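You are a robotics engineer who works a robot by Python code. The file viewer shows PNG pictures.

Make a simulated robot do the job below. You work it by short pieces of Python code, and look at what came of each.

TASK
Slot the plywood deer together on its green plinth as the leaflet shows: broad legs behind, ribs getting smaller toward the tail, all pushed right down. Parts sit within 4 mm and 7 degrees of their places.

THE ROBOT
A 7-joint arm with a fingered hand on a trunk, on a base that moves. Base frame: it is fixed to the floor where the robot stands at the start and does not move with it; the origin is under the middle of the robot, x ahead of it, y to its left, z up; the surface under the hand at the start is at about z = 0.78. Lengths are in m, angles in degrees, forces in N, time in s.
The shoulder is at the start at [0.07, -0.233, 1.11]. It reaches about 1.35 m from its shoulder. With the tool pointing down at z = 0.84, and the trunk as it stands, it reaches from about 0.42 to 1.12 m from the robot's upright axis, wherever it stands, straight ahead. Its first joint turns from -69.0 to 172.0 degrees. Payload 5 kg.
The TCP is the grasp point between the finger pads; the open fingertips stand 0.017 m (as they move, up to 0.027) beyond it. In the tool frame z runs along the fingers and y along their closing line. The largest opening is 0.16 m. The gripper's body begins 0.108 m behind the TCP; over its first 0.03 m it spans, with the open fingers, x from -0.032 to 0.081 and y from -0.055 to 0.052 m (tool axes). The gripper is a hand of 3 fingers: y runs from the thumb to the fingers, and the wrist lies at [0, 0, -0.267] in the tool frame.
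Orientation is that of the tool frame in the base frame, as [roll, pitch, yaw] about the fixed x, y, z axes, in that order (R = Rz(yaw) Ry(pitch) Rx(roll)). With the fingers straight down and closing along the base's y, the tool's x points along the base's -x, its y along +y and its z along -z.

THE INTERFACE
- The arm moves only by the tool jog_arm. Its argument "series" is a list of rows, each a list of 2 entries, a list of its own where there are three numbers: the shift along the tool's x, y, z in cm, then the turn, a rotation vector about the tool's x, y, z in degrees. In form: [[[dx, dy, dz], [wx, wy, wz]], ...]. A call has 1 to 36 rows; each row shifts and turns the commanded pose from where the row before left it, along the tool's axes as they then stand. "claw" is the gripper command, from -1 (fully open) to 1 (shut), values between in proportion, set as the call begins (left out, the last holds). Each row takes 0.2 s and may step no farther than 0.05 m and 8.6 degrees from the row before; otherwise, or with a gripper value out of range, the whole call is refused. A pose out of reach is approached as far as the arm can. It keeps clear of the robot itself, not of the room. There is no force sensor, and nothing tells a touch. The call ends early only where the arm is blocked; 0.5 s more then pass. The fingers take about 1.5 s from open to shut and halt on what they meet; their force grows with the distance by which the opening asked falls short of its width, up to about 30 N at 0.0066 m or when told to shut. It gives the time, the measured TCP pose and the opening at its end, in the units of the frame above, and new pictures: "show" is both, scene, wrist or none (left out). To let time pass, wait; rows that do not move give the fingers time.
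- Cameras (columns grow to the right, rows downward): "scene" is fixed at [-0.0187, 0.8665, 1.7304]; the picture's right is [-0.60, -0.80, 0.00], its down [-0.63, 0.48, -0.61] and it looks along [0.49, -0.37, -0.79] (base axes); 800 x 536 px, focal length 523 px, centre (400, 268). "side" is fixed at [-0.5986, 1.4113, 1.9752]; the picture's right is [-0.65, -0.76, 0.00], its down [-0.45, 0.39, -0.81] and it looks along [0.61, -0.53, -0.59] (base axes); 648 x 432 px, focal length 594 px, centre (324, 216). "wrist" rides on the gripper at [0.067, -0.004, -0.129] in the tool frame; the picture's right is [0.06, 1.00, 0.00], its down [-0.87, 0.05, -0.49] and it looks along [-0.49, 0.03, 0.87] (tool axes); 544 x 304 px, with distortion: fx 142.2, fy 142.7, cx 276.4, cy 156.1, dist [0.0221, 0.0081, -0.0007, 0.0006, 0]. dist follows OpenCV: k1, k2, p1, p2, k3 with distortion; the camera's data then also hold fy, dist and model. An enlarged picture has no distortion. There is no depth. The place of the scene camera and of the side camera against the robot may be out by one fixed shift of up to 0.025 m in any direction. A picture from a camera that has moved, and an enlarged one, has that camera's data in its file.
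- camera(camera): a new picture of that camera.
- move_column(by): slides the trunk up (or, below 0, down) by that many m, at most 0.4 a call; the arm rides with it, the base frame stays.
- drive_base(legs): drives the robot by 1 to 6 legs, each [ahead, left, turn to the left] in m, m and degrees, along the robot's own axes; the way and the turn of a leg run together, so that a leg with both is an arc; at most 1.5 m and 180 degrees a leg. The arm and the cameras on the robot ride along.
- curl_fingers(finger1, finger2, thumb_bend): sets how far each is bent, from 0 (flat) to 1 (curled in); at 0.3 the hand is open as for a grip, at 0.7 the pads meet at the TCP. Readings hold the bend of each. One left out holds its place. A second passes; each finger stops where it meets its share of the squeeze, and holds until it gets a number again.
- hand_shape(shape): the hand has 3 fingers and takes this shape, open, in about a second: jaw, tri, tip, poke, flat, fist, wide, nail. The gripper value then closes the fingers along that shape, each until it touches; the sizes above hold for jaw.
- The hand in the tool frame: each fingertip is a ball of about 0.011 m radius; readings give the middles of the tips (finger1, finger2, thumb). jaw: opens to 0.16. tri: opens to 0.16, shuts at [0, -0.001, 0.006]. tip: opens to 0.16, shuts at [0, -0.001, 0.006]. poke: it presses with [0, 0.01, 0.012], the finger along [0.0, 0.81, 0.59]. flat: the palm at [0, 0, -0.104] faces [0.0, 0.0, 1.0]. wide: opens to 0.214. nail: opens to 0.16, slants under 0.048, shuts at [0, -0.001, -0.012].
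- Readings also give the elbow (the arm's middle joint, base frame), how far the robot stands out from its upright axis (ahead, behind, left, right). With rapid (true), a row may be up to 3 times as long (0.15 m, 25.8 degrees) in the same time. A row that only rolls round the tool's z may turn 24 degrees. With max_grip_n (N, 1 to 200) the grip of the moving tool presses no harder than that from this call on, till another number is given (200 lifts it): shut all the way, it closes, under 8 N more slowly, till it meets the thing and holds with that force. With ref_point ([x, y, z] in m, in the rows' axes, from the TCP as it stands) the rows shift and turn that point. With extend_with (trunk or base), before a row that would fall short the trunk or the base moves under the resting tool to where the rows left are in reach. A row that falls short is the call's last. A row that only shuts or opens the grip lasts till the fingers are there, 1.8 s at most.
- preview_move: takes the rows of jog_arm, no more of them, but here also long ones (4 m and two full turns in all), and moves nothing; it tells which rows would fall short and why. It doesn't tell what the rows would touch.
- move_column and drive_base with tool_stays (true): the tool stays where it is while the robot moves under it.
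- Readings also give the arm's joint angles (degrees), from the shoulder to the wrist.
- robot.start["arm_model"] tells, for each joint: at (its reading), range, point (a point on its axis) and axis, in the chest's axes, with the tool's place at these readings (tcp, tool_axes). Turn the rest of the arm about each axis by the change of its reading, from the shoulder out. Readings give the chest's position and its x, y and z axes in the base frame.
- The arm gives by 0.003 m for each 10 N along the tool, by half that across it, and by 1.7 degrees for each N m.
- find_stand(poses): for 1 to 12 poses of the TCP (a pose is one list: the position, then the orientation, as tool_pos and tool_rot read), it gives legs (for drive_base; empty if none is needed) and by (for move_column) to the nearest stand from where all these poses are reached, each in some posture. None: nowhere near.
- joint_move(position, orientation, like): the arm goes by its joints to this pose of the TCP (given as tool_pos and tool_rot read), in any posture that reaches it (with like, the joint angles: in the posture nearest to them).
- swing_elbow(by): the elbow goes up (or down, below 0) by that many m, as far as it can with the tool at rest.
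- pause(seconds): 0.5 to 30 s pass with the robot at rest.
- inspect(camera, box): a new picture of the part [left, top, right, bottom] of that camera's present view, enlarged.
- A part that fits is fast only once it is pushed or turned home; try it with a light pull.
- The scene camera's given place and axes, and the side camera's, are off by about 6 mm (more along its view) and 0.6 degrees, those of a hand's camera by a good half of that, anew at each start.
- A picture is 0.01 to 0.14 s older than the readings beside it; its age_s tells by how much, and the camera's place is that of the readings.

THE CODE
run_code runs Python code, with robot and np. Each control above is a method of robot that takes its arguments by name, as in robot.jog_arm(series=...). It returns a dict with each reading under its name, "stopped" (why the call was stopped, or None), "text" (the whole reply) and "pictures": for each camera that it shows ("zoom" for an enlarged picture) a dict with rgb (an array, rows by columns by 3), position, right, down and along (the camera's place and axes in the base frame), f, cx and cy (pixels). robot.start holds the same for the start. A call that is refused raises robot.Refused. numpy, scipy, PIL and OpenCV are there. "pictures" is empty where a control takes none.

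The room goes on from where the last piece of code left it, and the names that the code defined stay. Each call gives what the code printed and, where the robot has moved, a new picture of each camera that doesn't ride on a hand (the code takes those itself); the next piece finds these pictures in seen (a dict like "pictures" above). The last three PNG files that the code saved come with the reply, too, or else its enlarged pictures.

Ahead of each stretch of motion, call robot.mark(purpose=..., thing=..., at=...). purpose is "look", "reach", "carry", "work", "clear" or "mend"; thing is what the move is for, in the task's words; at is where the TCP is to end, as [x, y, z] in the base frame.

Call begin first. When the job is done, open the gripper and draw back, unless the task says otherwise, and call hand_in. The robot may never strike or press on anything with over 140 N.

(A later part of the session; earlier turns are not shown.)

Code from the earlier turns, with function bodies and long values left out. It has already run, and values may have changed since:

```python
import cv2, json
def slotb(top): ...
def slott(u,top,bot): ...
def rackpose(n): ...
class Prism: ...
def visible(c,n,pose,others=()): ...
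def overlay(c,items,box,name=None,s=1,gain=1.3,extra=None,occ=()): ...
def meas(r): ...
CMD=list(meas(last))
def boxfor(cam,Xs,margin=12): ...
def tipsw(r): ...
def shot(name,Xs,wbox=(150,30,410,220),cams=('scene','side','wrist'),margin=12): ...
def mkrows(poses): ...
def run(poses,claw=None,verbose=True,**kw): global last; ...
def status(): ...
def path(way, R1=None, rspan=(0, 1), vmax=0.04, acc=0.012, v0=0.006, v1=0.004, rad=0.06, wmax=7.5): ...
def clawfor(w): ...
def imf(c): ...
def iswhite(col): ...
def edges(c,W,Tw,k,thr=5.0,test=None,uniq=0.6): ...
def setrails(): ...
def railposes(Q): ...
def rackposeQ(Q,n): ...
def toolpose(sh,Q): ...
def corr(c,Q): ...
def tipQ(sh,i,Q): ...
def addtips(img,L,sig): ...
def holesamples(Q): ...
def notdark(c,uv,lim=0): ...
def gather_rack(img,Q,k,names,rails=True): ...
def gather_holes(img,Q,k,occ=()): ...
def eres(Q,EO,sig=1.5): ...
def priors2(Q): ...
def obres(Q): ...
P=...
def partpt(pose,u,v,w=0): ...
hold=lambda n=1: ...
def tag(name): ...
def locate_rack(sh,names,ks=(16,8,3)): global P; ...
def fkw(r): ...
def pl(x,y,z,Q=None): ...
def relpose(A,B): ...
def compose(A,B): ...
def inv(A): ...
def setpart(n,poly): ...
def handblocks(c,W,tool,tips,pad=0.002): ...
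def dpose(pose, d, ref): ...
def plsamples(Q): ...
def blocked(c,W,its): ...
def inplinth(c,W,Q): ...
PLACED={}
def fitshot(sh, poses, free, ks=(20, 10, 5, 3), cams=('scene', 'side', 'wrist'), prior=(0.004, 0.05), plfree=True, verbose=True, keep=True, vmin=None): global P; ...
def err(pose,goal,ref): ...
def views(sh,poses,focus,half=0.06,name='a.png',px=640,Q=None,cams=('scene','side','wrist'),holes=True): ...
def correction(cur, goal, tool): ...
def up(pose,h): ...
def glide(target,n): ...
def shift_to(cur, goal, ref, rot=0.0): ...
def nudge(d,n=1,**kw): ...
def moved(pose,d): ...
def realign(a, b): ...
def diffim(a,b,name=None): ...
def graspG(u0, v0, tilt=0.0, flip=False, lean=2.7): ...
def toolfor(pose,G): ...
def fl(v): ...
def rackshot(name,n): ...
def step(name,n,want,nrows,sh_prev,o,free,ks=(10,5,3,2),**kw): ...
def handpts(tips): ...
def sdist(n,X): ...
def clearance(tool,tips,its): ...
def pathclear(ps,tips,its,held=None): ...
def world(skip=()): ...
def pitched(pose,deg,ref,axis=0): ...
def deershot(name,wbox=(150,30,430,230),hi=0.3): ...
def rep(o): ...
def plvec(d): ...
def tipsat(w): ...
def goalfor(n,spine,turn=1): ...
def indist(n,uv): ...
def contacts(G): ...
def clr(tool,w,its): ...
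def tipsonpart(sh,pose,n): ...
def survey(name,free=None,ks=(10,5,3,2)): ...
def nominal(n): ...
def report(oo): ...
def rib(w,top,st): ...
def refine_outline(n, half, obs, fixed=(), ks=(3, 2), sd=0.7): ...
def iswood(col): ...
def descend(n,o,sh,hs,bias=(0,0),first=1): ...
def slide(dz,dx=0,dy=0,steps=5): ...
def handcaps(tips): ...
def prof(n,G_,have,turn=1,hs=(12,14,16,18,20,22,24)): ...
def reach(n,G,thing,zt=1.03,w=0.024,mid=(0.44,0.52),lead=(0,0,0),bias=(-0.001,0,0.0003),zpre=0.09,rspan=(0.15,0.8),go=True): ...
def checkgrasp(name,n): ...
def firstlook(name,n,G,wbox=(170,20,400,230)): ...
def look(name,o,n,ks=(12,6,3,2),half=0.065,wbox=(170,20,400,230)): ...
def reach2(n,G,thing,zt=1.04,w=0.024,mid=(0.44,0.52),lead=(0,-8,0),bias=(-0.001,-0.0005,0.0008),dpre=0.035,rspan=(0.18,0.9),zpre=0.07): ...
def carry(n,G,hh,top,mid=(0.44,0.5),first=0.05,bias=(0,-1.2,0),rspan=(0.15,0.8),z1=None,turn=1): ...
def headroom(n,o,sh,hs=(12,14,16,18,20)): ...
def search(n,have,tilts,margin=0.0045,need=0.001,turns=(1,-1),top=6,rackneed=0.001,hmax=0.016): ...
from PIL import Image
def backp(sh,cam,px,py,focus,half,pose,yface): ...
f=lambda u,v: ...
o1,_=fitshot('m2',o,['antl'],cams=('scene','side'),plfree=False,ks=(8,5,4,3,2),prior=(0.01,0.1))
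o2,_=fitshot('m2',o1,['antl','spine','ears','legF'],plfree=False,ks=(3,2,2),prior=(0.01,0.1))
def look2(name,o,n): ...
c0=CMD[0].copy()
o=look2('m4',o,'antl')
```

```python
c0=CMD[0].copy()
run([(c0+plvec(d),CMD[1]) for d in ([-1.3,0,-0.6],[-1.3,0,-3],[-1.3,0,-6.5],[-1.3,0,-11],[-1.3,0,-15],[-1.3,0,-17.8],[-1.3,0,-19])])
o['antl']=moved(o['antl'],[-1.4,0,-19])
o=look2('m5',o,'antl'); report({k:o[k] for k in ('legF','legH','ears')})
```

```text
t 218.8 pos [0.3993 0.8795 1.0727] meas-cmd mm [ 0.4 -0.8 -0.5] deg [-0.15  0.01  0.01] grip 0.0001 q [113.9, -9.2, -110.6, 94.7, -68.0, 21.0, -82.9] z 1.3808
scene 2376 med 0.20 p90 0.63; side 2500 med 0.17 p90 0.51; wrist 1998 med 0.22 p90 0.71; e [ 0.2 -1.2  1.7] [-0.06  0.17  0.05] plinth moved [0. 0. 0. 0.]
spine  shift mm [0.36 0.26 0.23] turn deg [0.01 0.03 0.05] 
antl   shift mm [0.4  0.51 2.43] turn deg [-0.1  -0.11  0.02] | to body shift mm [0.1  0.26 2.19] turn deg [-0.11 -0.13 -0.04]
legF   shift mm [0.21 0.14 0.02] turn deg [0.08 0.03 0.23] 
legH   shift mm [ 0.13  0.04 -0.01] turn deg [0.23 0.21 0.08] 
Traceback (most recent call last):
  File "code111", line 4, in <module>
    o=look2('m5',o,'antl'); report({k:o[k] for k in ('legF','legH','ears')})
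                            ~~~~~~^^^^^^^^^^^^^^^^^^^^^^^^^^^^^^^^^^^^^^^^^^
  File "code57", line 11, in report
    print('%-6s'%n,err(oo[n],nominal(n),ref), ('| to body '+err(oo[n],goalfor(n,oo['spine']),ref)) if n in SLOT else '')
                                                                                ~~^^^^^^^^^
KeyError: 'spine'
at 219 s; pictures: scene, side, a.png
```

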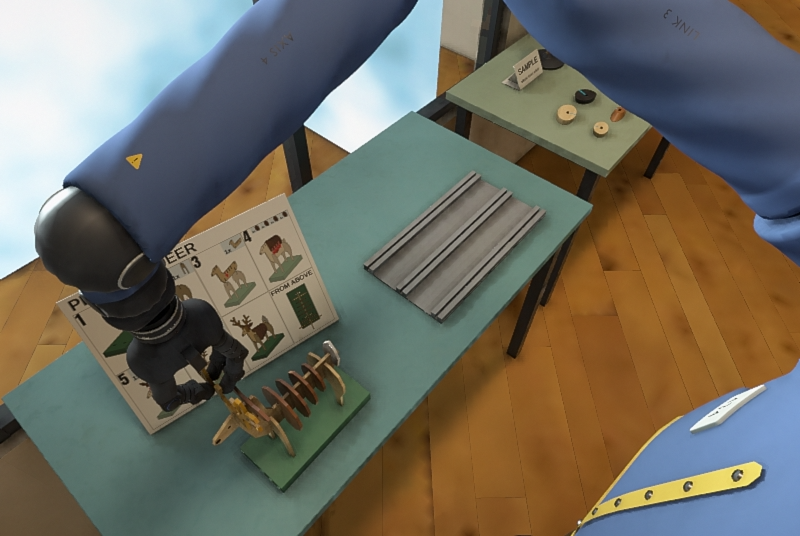

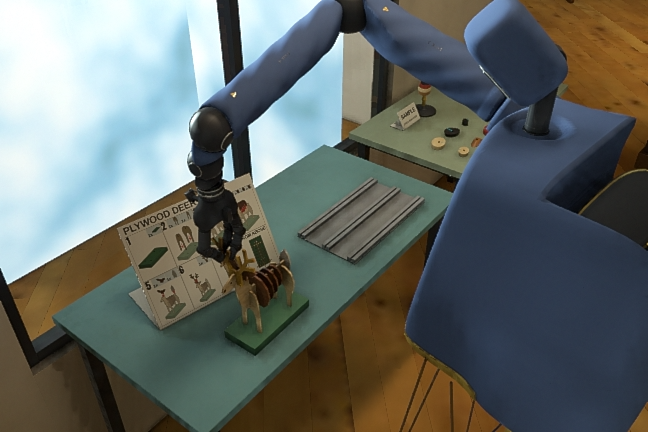

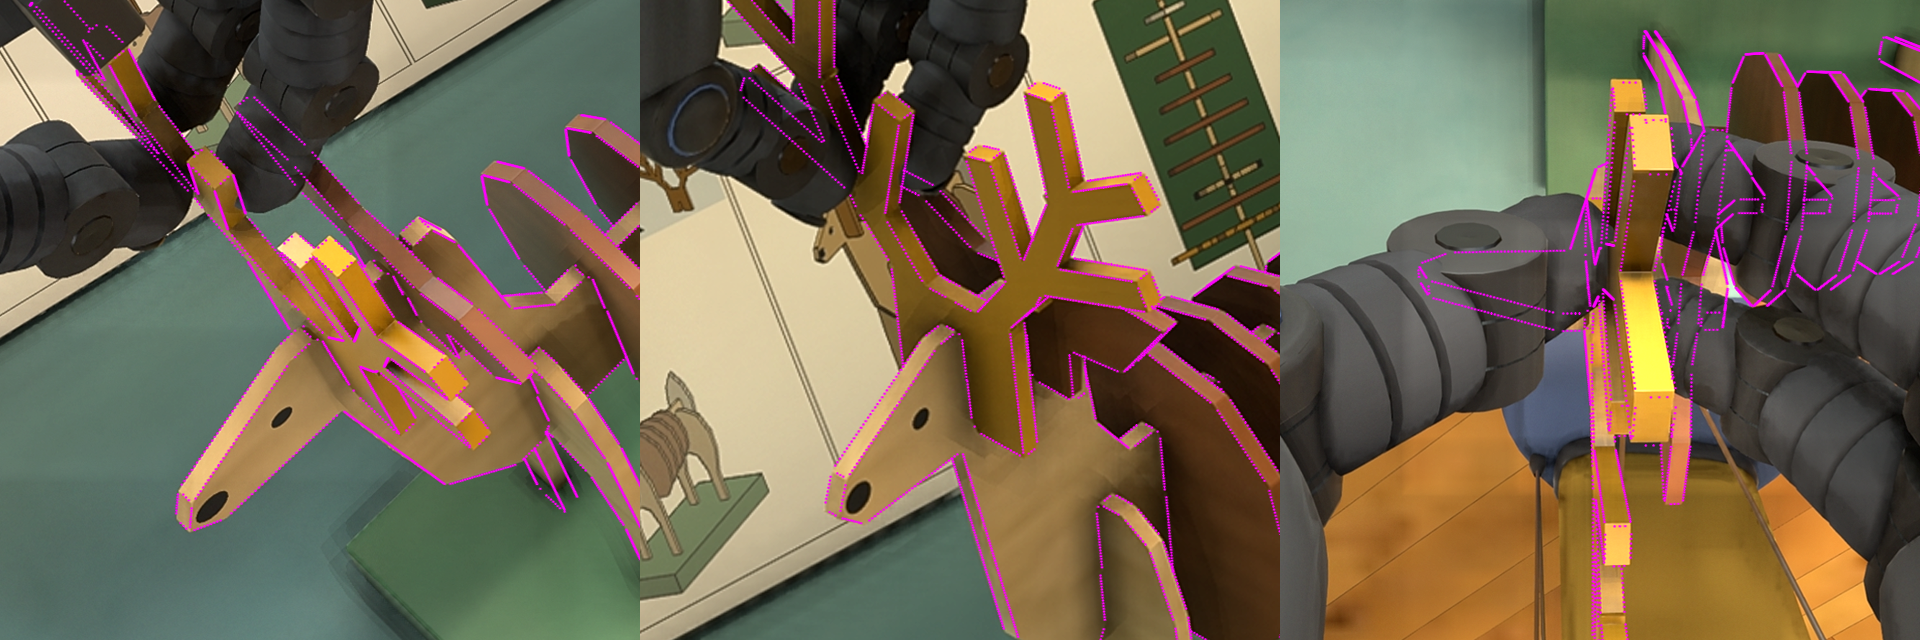

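```python
robot.mark(purpose='work',thing='antlers',at=[float(v) for v in CMD[0]+[0,0,-0.0023]])
c0=CMD[0].copy()
run([(c0+plvec(d),CMD[1]) for d in ([0,0,-1.4],[0,0,-2.3])])
o['antl']=moved(o['antl'],[0,0,-2])
o=look2('m6',o,'antl'); report({k:o[k] for k in ('spine','legF','legH','ears')})
```

```text
t 219.4 pos [0.3989 0.8807 1.0707] meas-cmd mm [-0.   0.4 -0.2] deg [-0.05  0.03  0.11] grip 0.0002 q [113.7, -9.2, -110.7, 94.7, -68.0, 20.8, -82.9] z 1.3808
scene 2376 med 0.20 p90 0.63; side 2520 med 0.17 p90 0.53; wrist 2318 med 0.19 p90 0.61; e [-0.6 -0.1  0.8] [-0.02  0.04  0.03] plinth moved [0. 0. 0. 0.]
spine  shift mm [0.32 0.33 0.17] turn deg [-0.03 -0.21  0.09] 
antl   shift mm [-0.12  0.23  0.08] turn deg [-0.09  0.52 -0.02] | to body shift mm [ 0.04 -0.15 -0.04] turn deg [-0.05  0.73 -0.11]
spine  shift mm [0.32 0.33 0.17] turn deg [-0.03 -0.21  0.09] 
legF   shift mm [ 0.24  0.18 -0.07] turn deg [0.03 0.01 0.18] 
legH   shift mm [ 0.22  0.06 -0.12] turn deg [0.17 0.19 0.07] 
ears   shift mm [-0.09  0.08  0.58] turn deg [-0.  -0.2 -0.7] | to body shift mm [ 0.05 -0.31  0.46] turn deg [ 0.04  0.02 -0.78]
at 219 s; pictures: scene, side, a.png
```

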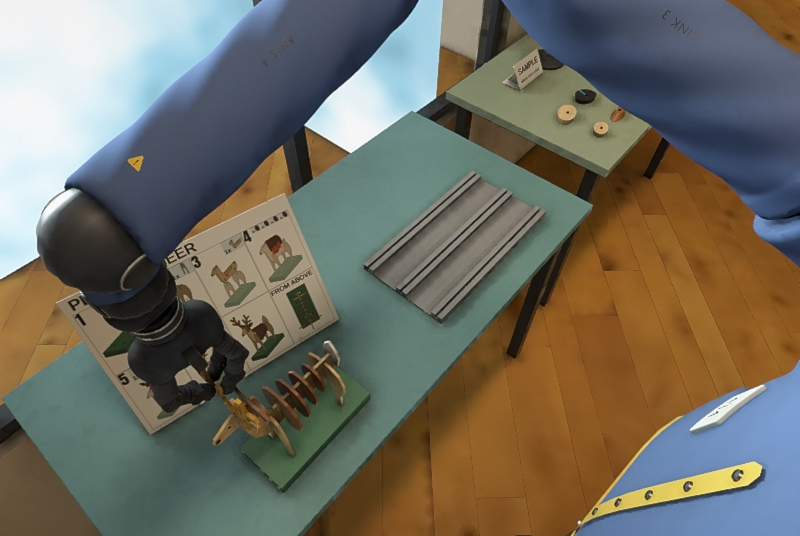

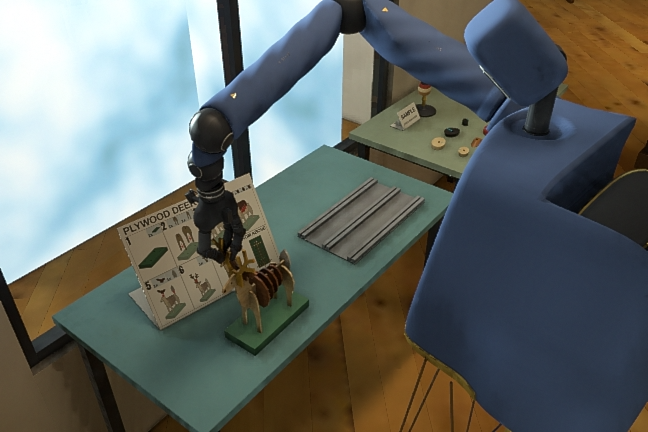

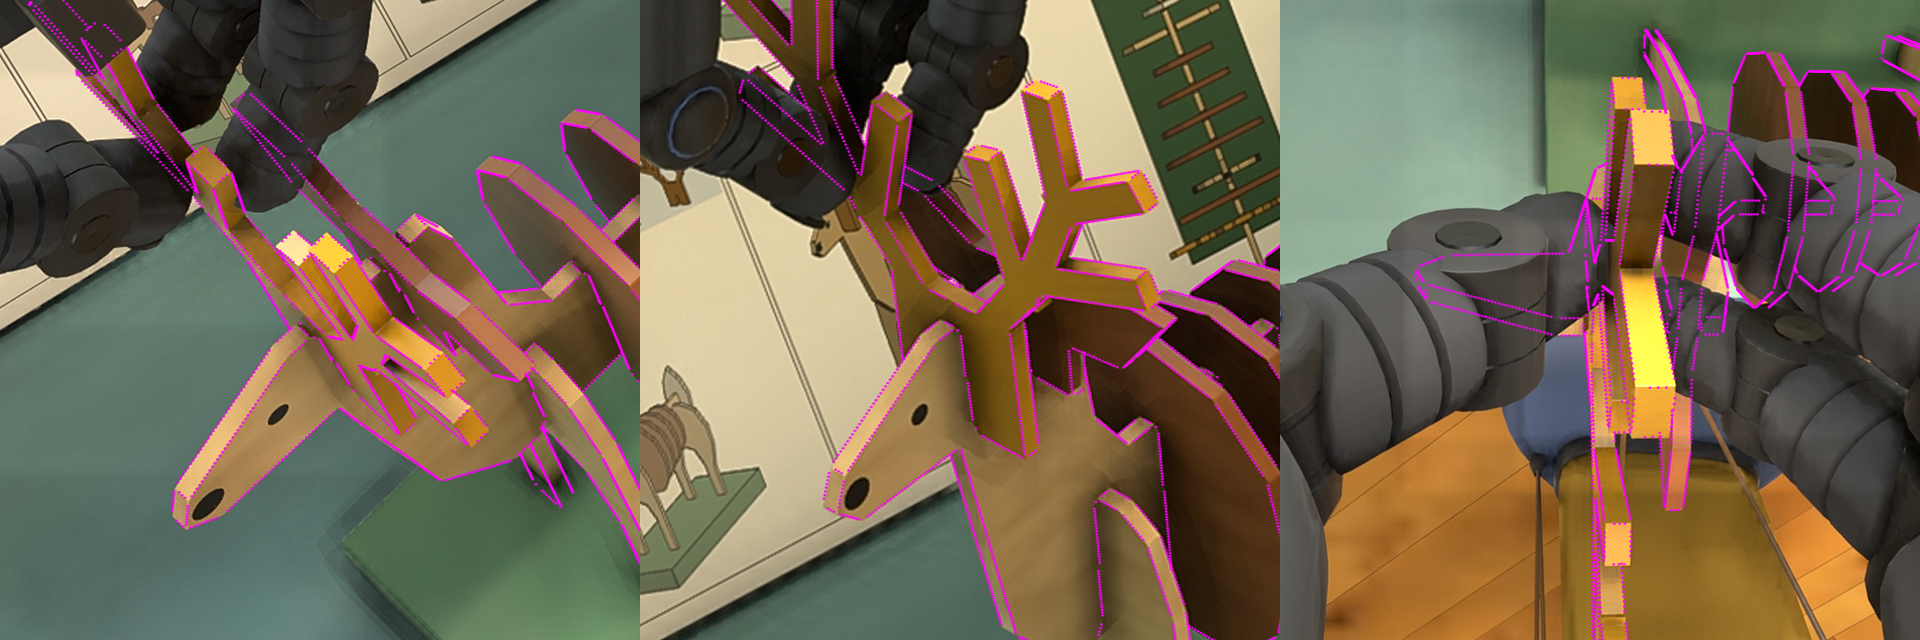

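```python
PLACED.update(o)
T_=toolpose('m6',P); its=[(m,PLACED[m]) for m in PLACED]
for w in (0.02,0.03,0.05,0.08,0.12,0.16):
    print(w,{k:round(v*1000,1) for k,v in clearance(T_,tipsat(w),its).items() if v<0.022})
end=np.array([0.44,0.66,1.22])
ps=path([np.r_[CMD[0][:2],1.21],end],None,rad=[0.05],v0=0.006,v1=0.004,acc=0.008)
print(len(ps),robot.preview_move(series=mkrows(ps))['text'].split('\n')[0])
for w in (0.03,0.16): print(w,pathclear(ps,tipsat(w),its))
for p in ps: print(np.round(p[0],3))
```

```text
0.02 {'ears': 12.4, 'antl': 6.2}
0.03 {'ears': 13.0, 'antl': 11.1}
0.05 {'ears': 17.8, 'antl': 21.1}
0.08 {}
0.12 {}
0.16 {}
13 every row is in reach
0.03 {'legH': 24.0, 'legF': 24.0, 'spine': 27.6, 'rib4': 24.0, 'rib3': 24.0, 'rib2': 24.0, 'rib1': 24.0, 'ears': 14.8, 'tail': 24.0, 'antl': 11.5}
0.16 {'legH': 24.0, 'legF': 24.0, 'spine': 27.8, 'rib4': 24.0, 'rib3': 24.0, 'rib2': 24.0, 'rib1': 24.0, 'ears': 24.0, 'tail': 24.0, 'antl': 24.0}
[0.399 0.88  1.08 ]
[0.399 0.88  1.097]
[0.399 0.88  1.122]
[0.399 0.88  1.153]
[0.4   0.874 1.19 ]
[0.406 0.844 1.211]
[0.413 0.806 1.213]
[0.42  0.768 1.215]
[0.427 0.732 1.217]
[0.432 0.703 1.218]
[0.436 0.682 1.219]
[0.439 0.667 1.22 ]
[0.44 0.66 1.22]
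at 219 s; pictures: scene, side
```

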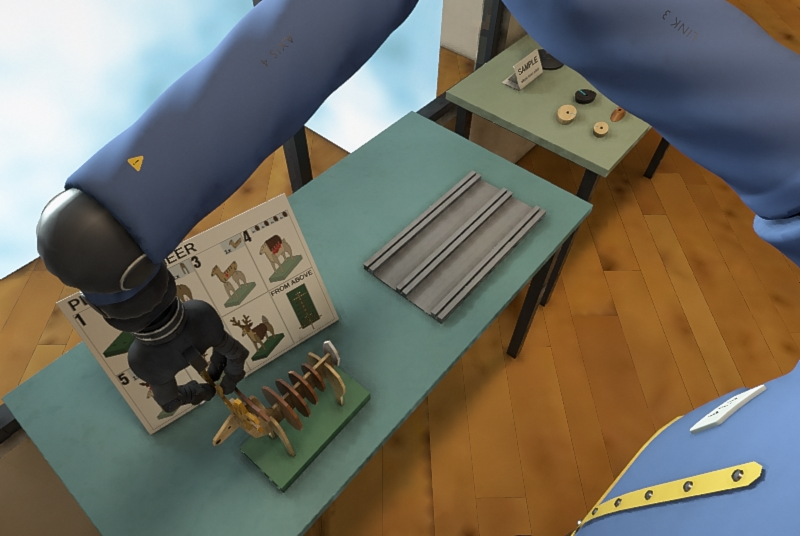

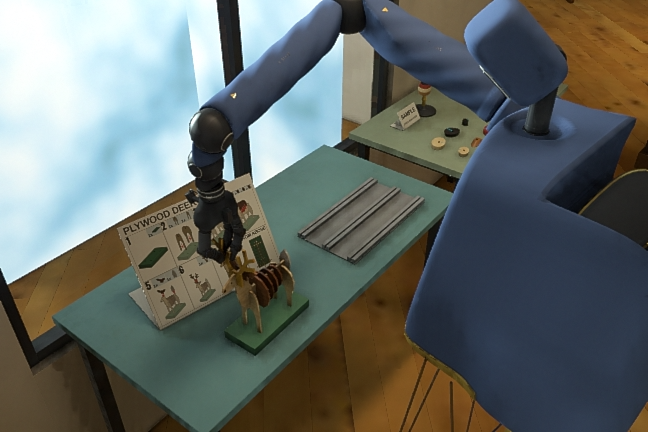

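```python
robot.mark(purpose='clear',thing='antlers',at=[float(v) for v in end])
run(hold(),claw=clawfor(0.03),verbose=False)
run(ps,claw=-1.0)
oo=survey('d8')
views('d8',oo,pl(0,0.02,0.15),0.2,'a.png',px=900,cams=('scene','side'),holes=False)
views('d8',{},pl(0,0.02,0.15),0.2,'b.png',px=900,cams=('scene','side'),holes=False)
```

```text
t 224.3 pos [0.4388 0.6593 1.2207] meas-cmd mm [-1.2 -0.7  0.7] deg [-0.05  0.03  0.11] grip 0.1586 q [128.0, 13.2, -112.5, 110.9, -69.1, 28.9, -91.0] z 1.3796
scene 4045 med 0.20 p90 0.52; side 3671 med 0.14 p90 0.47; e [0. 0. 0.] [0. 0. 0.] plinth moved [0. 0. 0. 0.]
legH   shift mm [ 0.06 -0.04 -0.  ] turn deg [ 0.09 -0.05  0.03] 
legF   shift mm [0.07 0.26 0.1 ] turn deg [-0.01 -0.09  0.27] 
spine  shift mm [0.33 0.33 0.15] turn deg [-0.03  0.    0.08] 
rib4   shift mm [0.55 0.   0.16] turn deg [-0.16  0.08 -0.7 ] | to body shift mm [ 0.18 -0.33 -0.  ] turn deg [-0.14  0.08 -0.78]
rib3   shift mm [0.29 0.35 0.42] turn deg [-0.09  0.29 -0.25] | to body shift mm [-0.05  0.02  0.27] turn deg [-0.06  0.29 -0.32]
rib2   shift mm [0.3  0.18 0.46] turn deg [-0.03  0.14  0.23] | to body shift mm [-0.01 -0.15  0.32] turn deg [-0.01  0.14  0.16]
rib1   shift mm [0.39 0.3  0.29] turn deg [0.03 0.08 0.02] | to body shift mm [ 0.11 -0.04  0.16] turn deg [ 0.06  0.07 -0.06]
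ears   shift mm [0.42 0.   0.5 ] turn deg [-0.02 -0.04 -0.78] | to body shift mm [ 0.2  -0.37  0.39] turn deg [ 0.01 -0.04 -0.86]
tail   shift mm [ 0.35  0.29 -0.  ] turn deg [0.04 0.22 0.25] | to body shift mm [-0.08 -0.04 -0.19] turn deg [0.06 0.22 0.17]
antl   shift mm [0.48 0.19 0.16] turn deg [ 0.01 -0.02 -0.26] | to body shift mm [ 0.29 -0.18  0.06] turn deg [ 0.03 -0.02 -0.33]
at 224 s; pictures: scene, side, a.png, b.png
```

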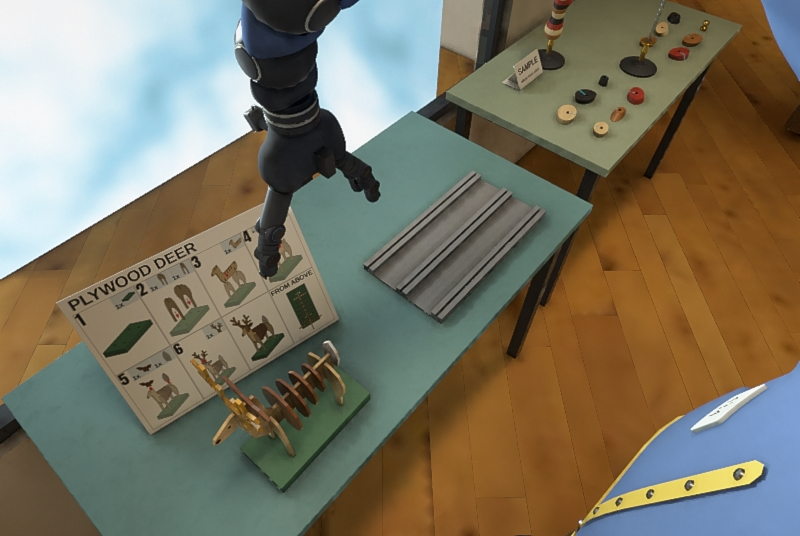

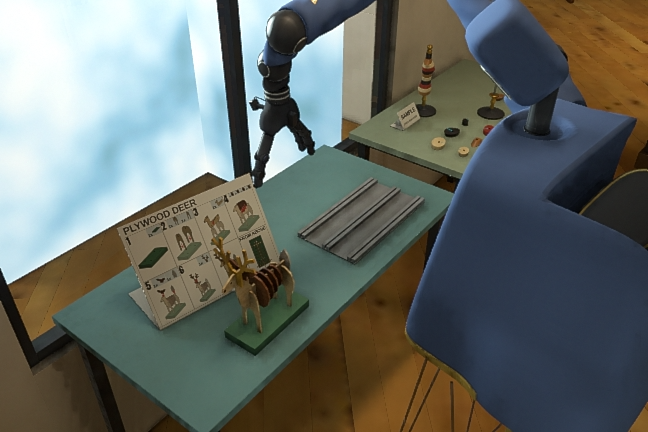

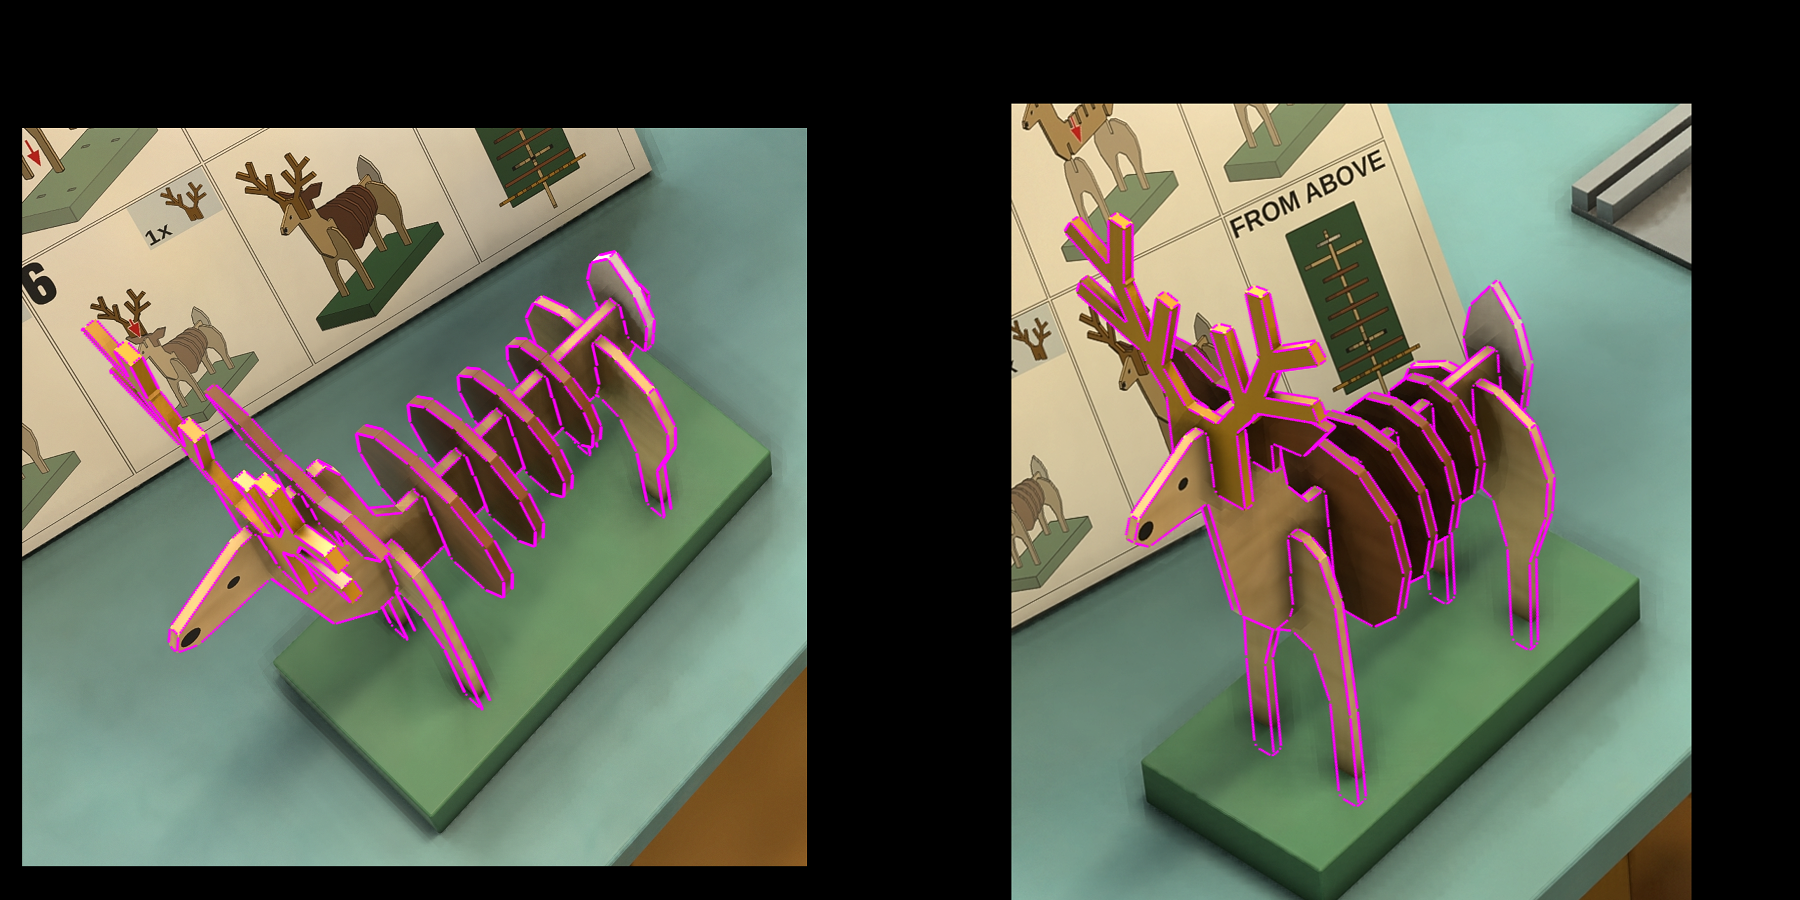

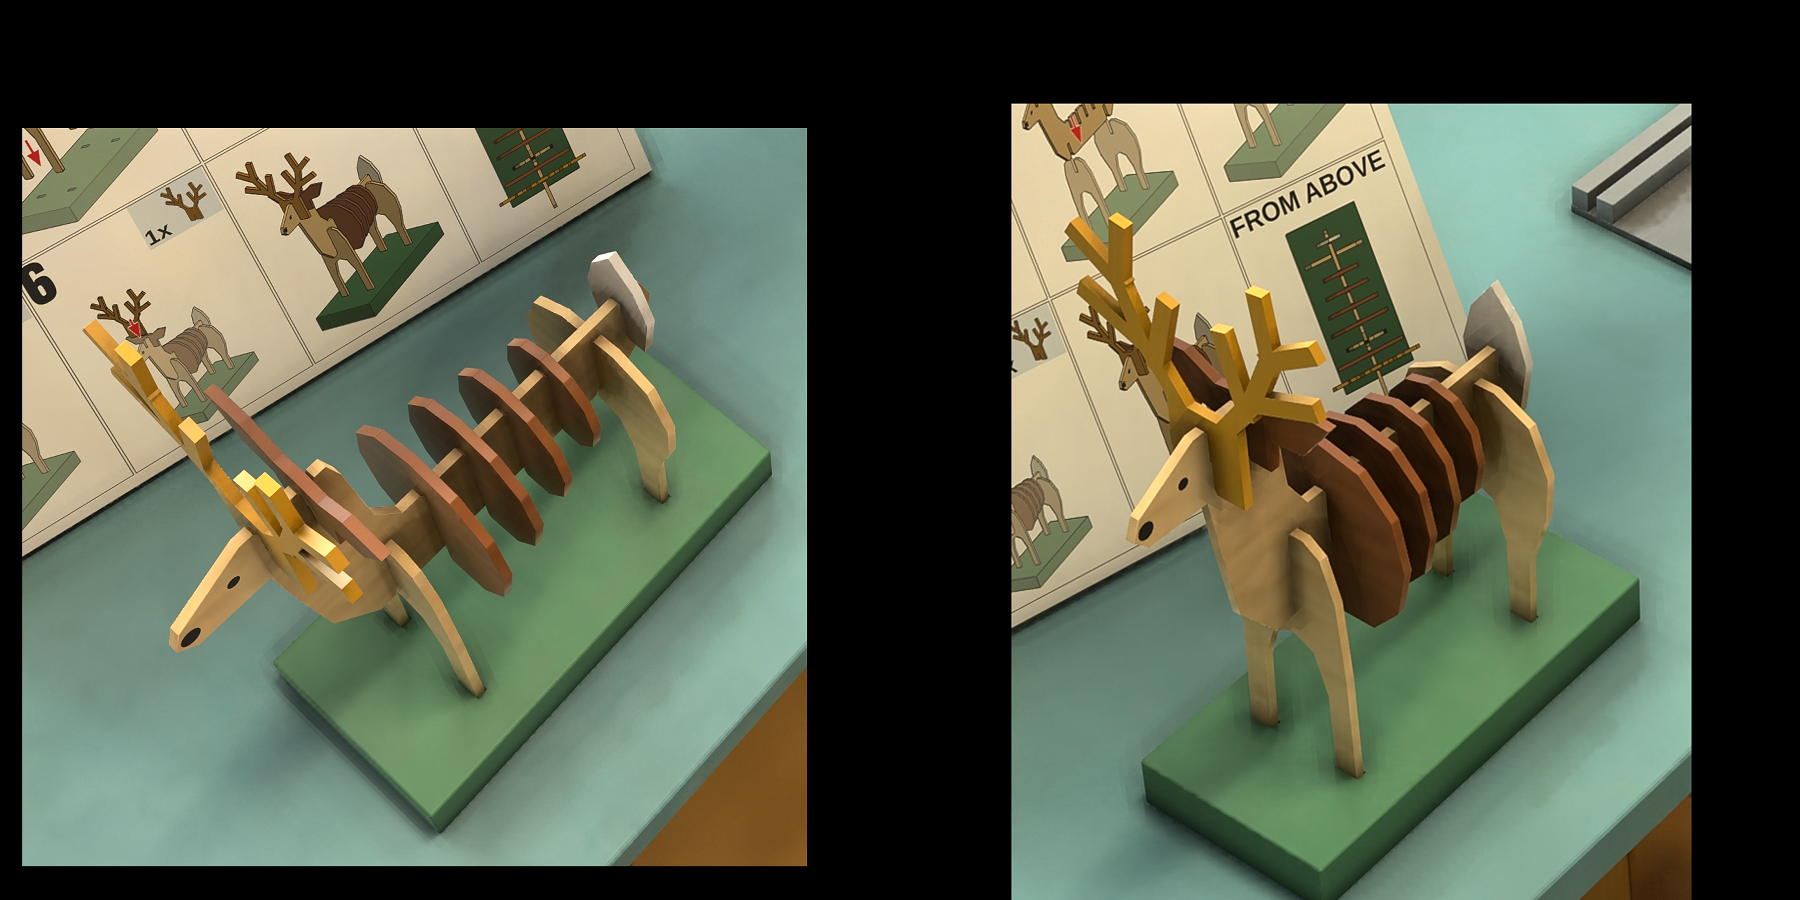

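```python
a=robot.start['pictures']; rows=[]
for cam in ('scene','side'):
    if cam in a:
        A=a[cam]['rgb']; B=robot.camera(camera=cam)['pictures'][cam]['rgb']
        D=np.clip(np.abs(A.astype(int)-B.astype(int))*3,0,255).astype(np.uint8)
        rows.append(cv2.resize(np.hstack([A,B,D]),(2100,469)))
Image.fromarray(np.vstack(rows)).save('a.png')
```

```text
at 224 s; pictures: none, as the robot has not moved
```

```python
print(list(a.keys()),len(rows),[r.shape for r in rows])
import os
Image.fromarray(np.vstack(rows)).save('cmp_final.png'); print(os.path.abspath('cmp_final.png'))
```

```text
['scene', 'wrist', 'side'] 2 [(469, 2100, 3), (469, 2100, 3)]
/workdir/runs/start0/cmp_final.png
at 224 s; pictures: none, as the robot has not moved
```

View /workdir/runs/start0/cmp_final.png

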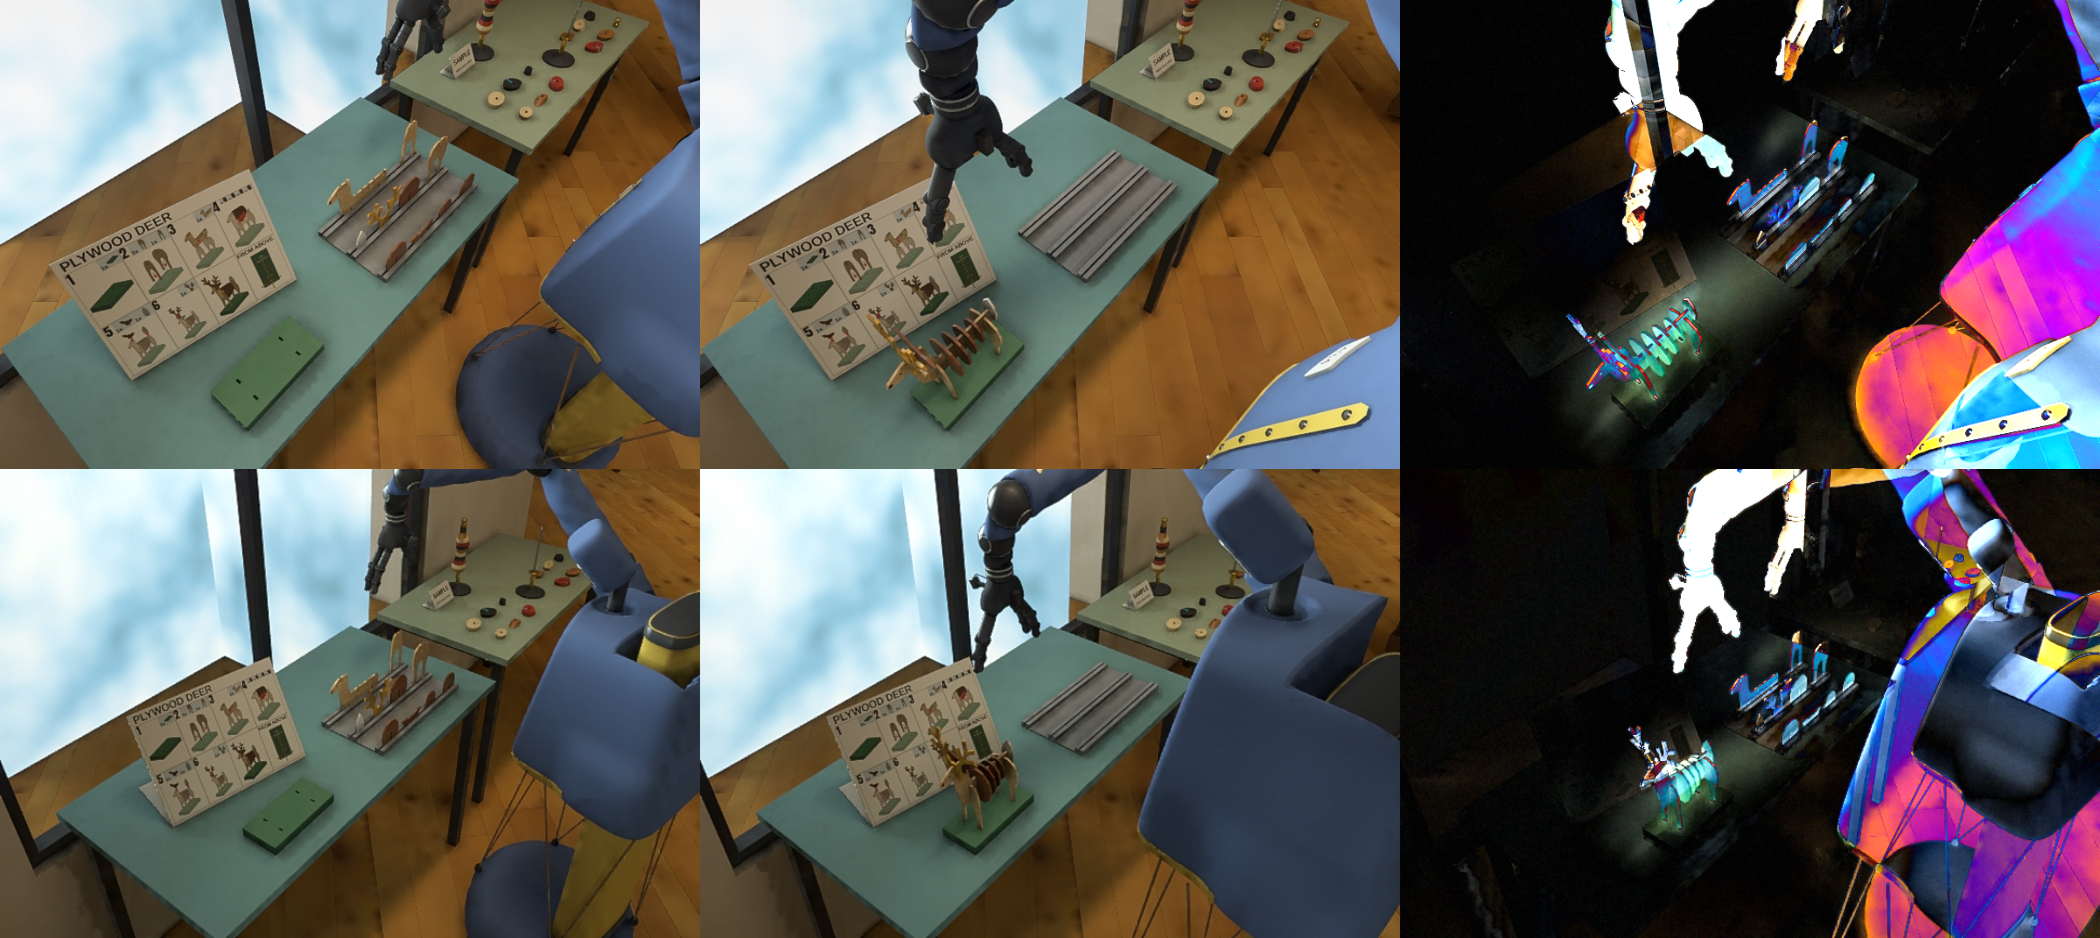

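Request:
hand_in()

```text
Handed in.
```

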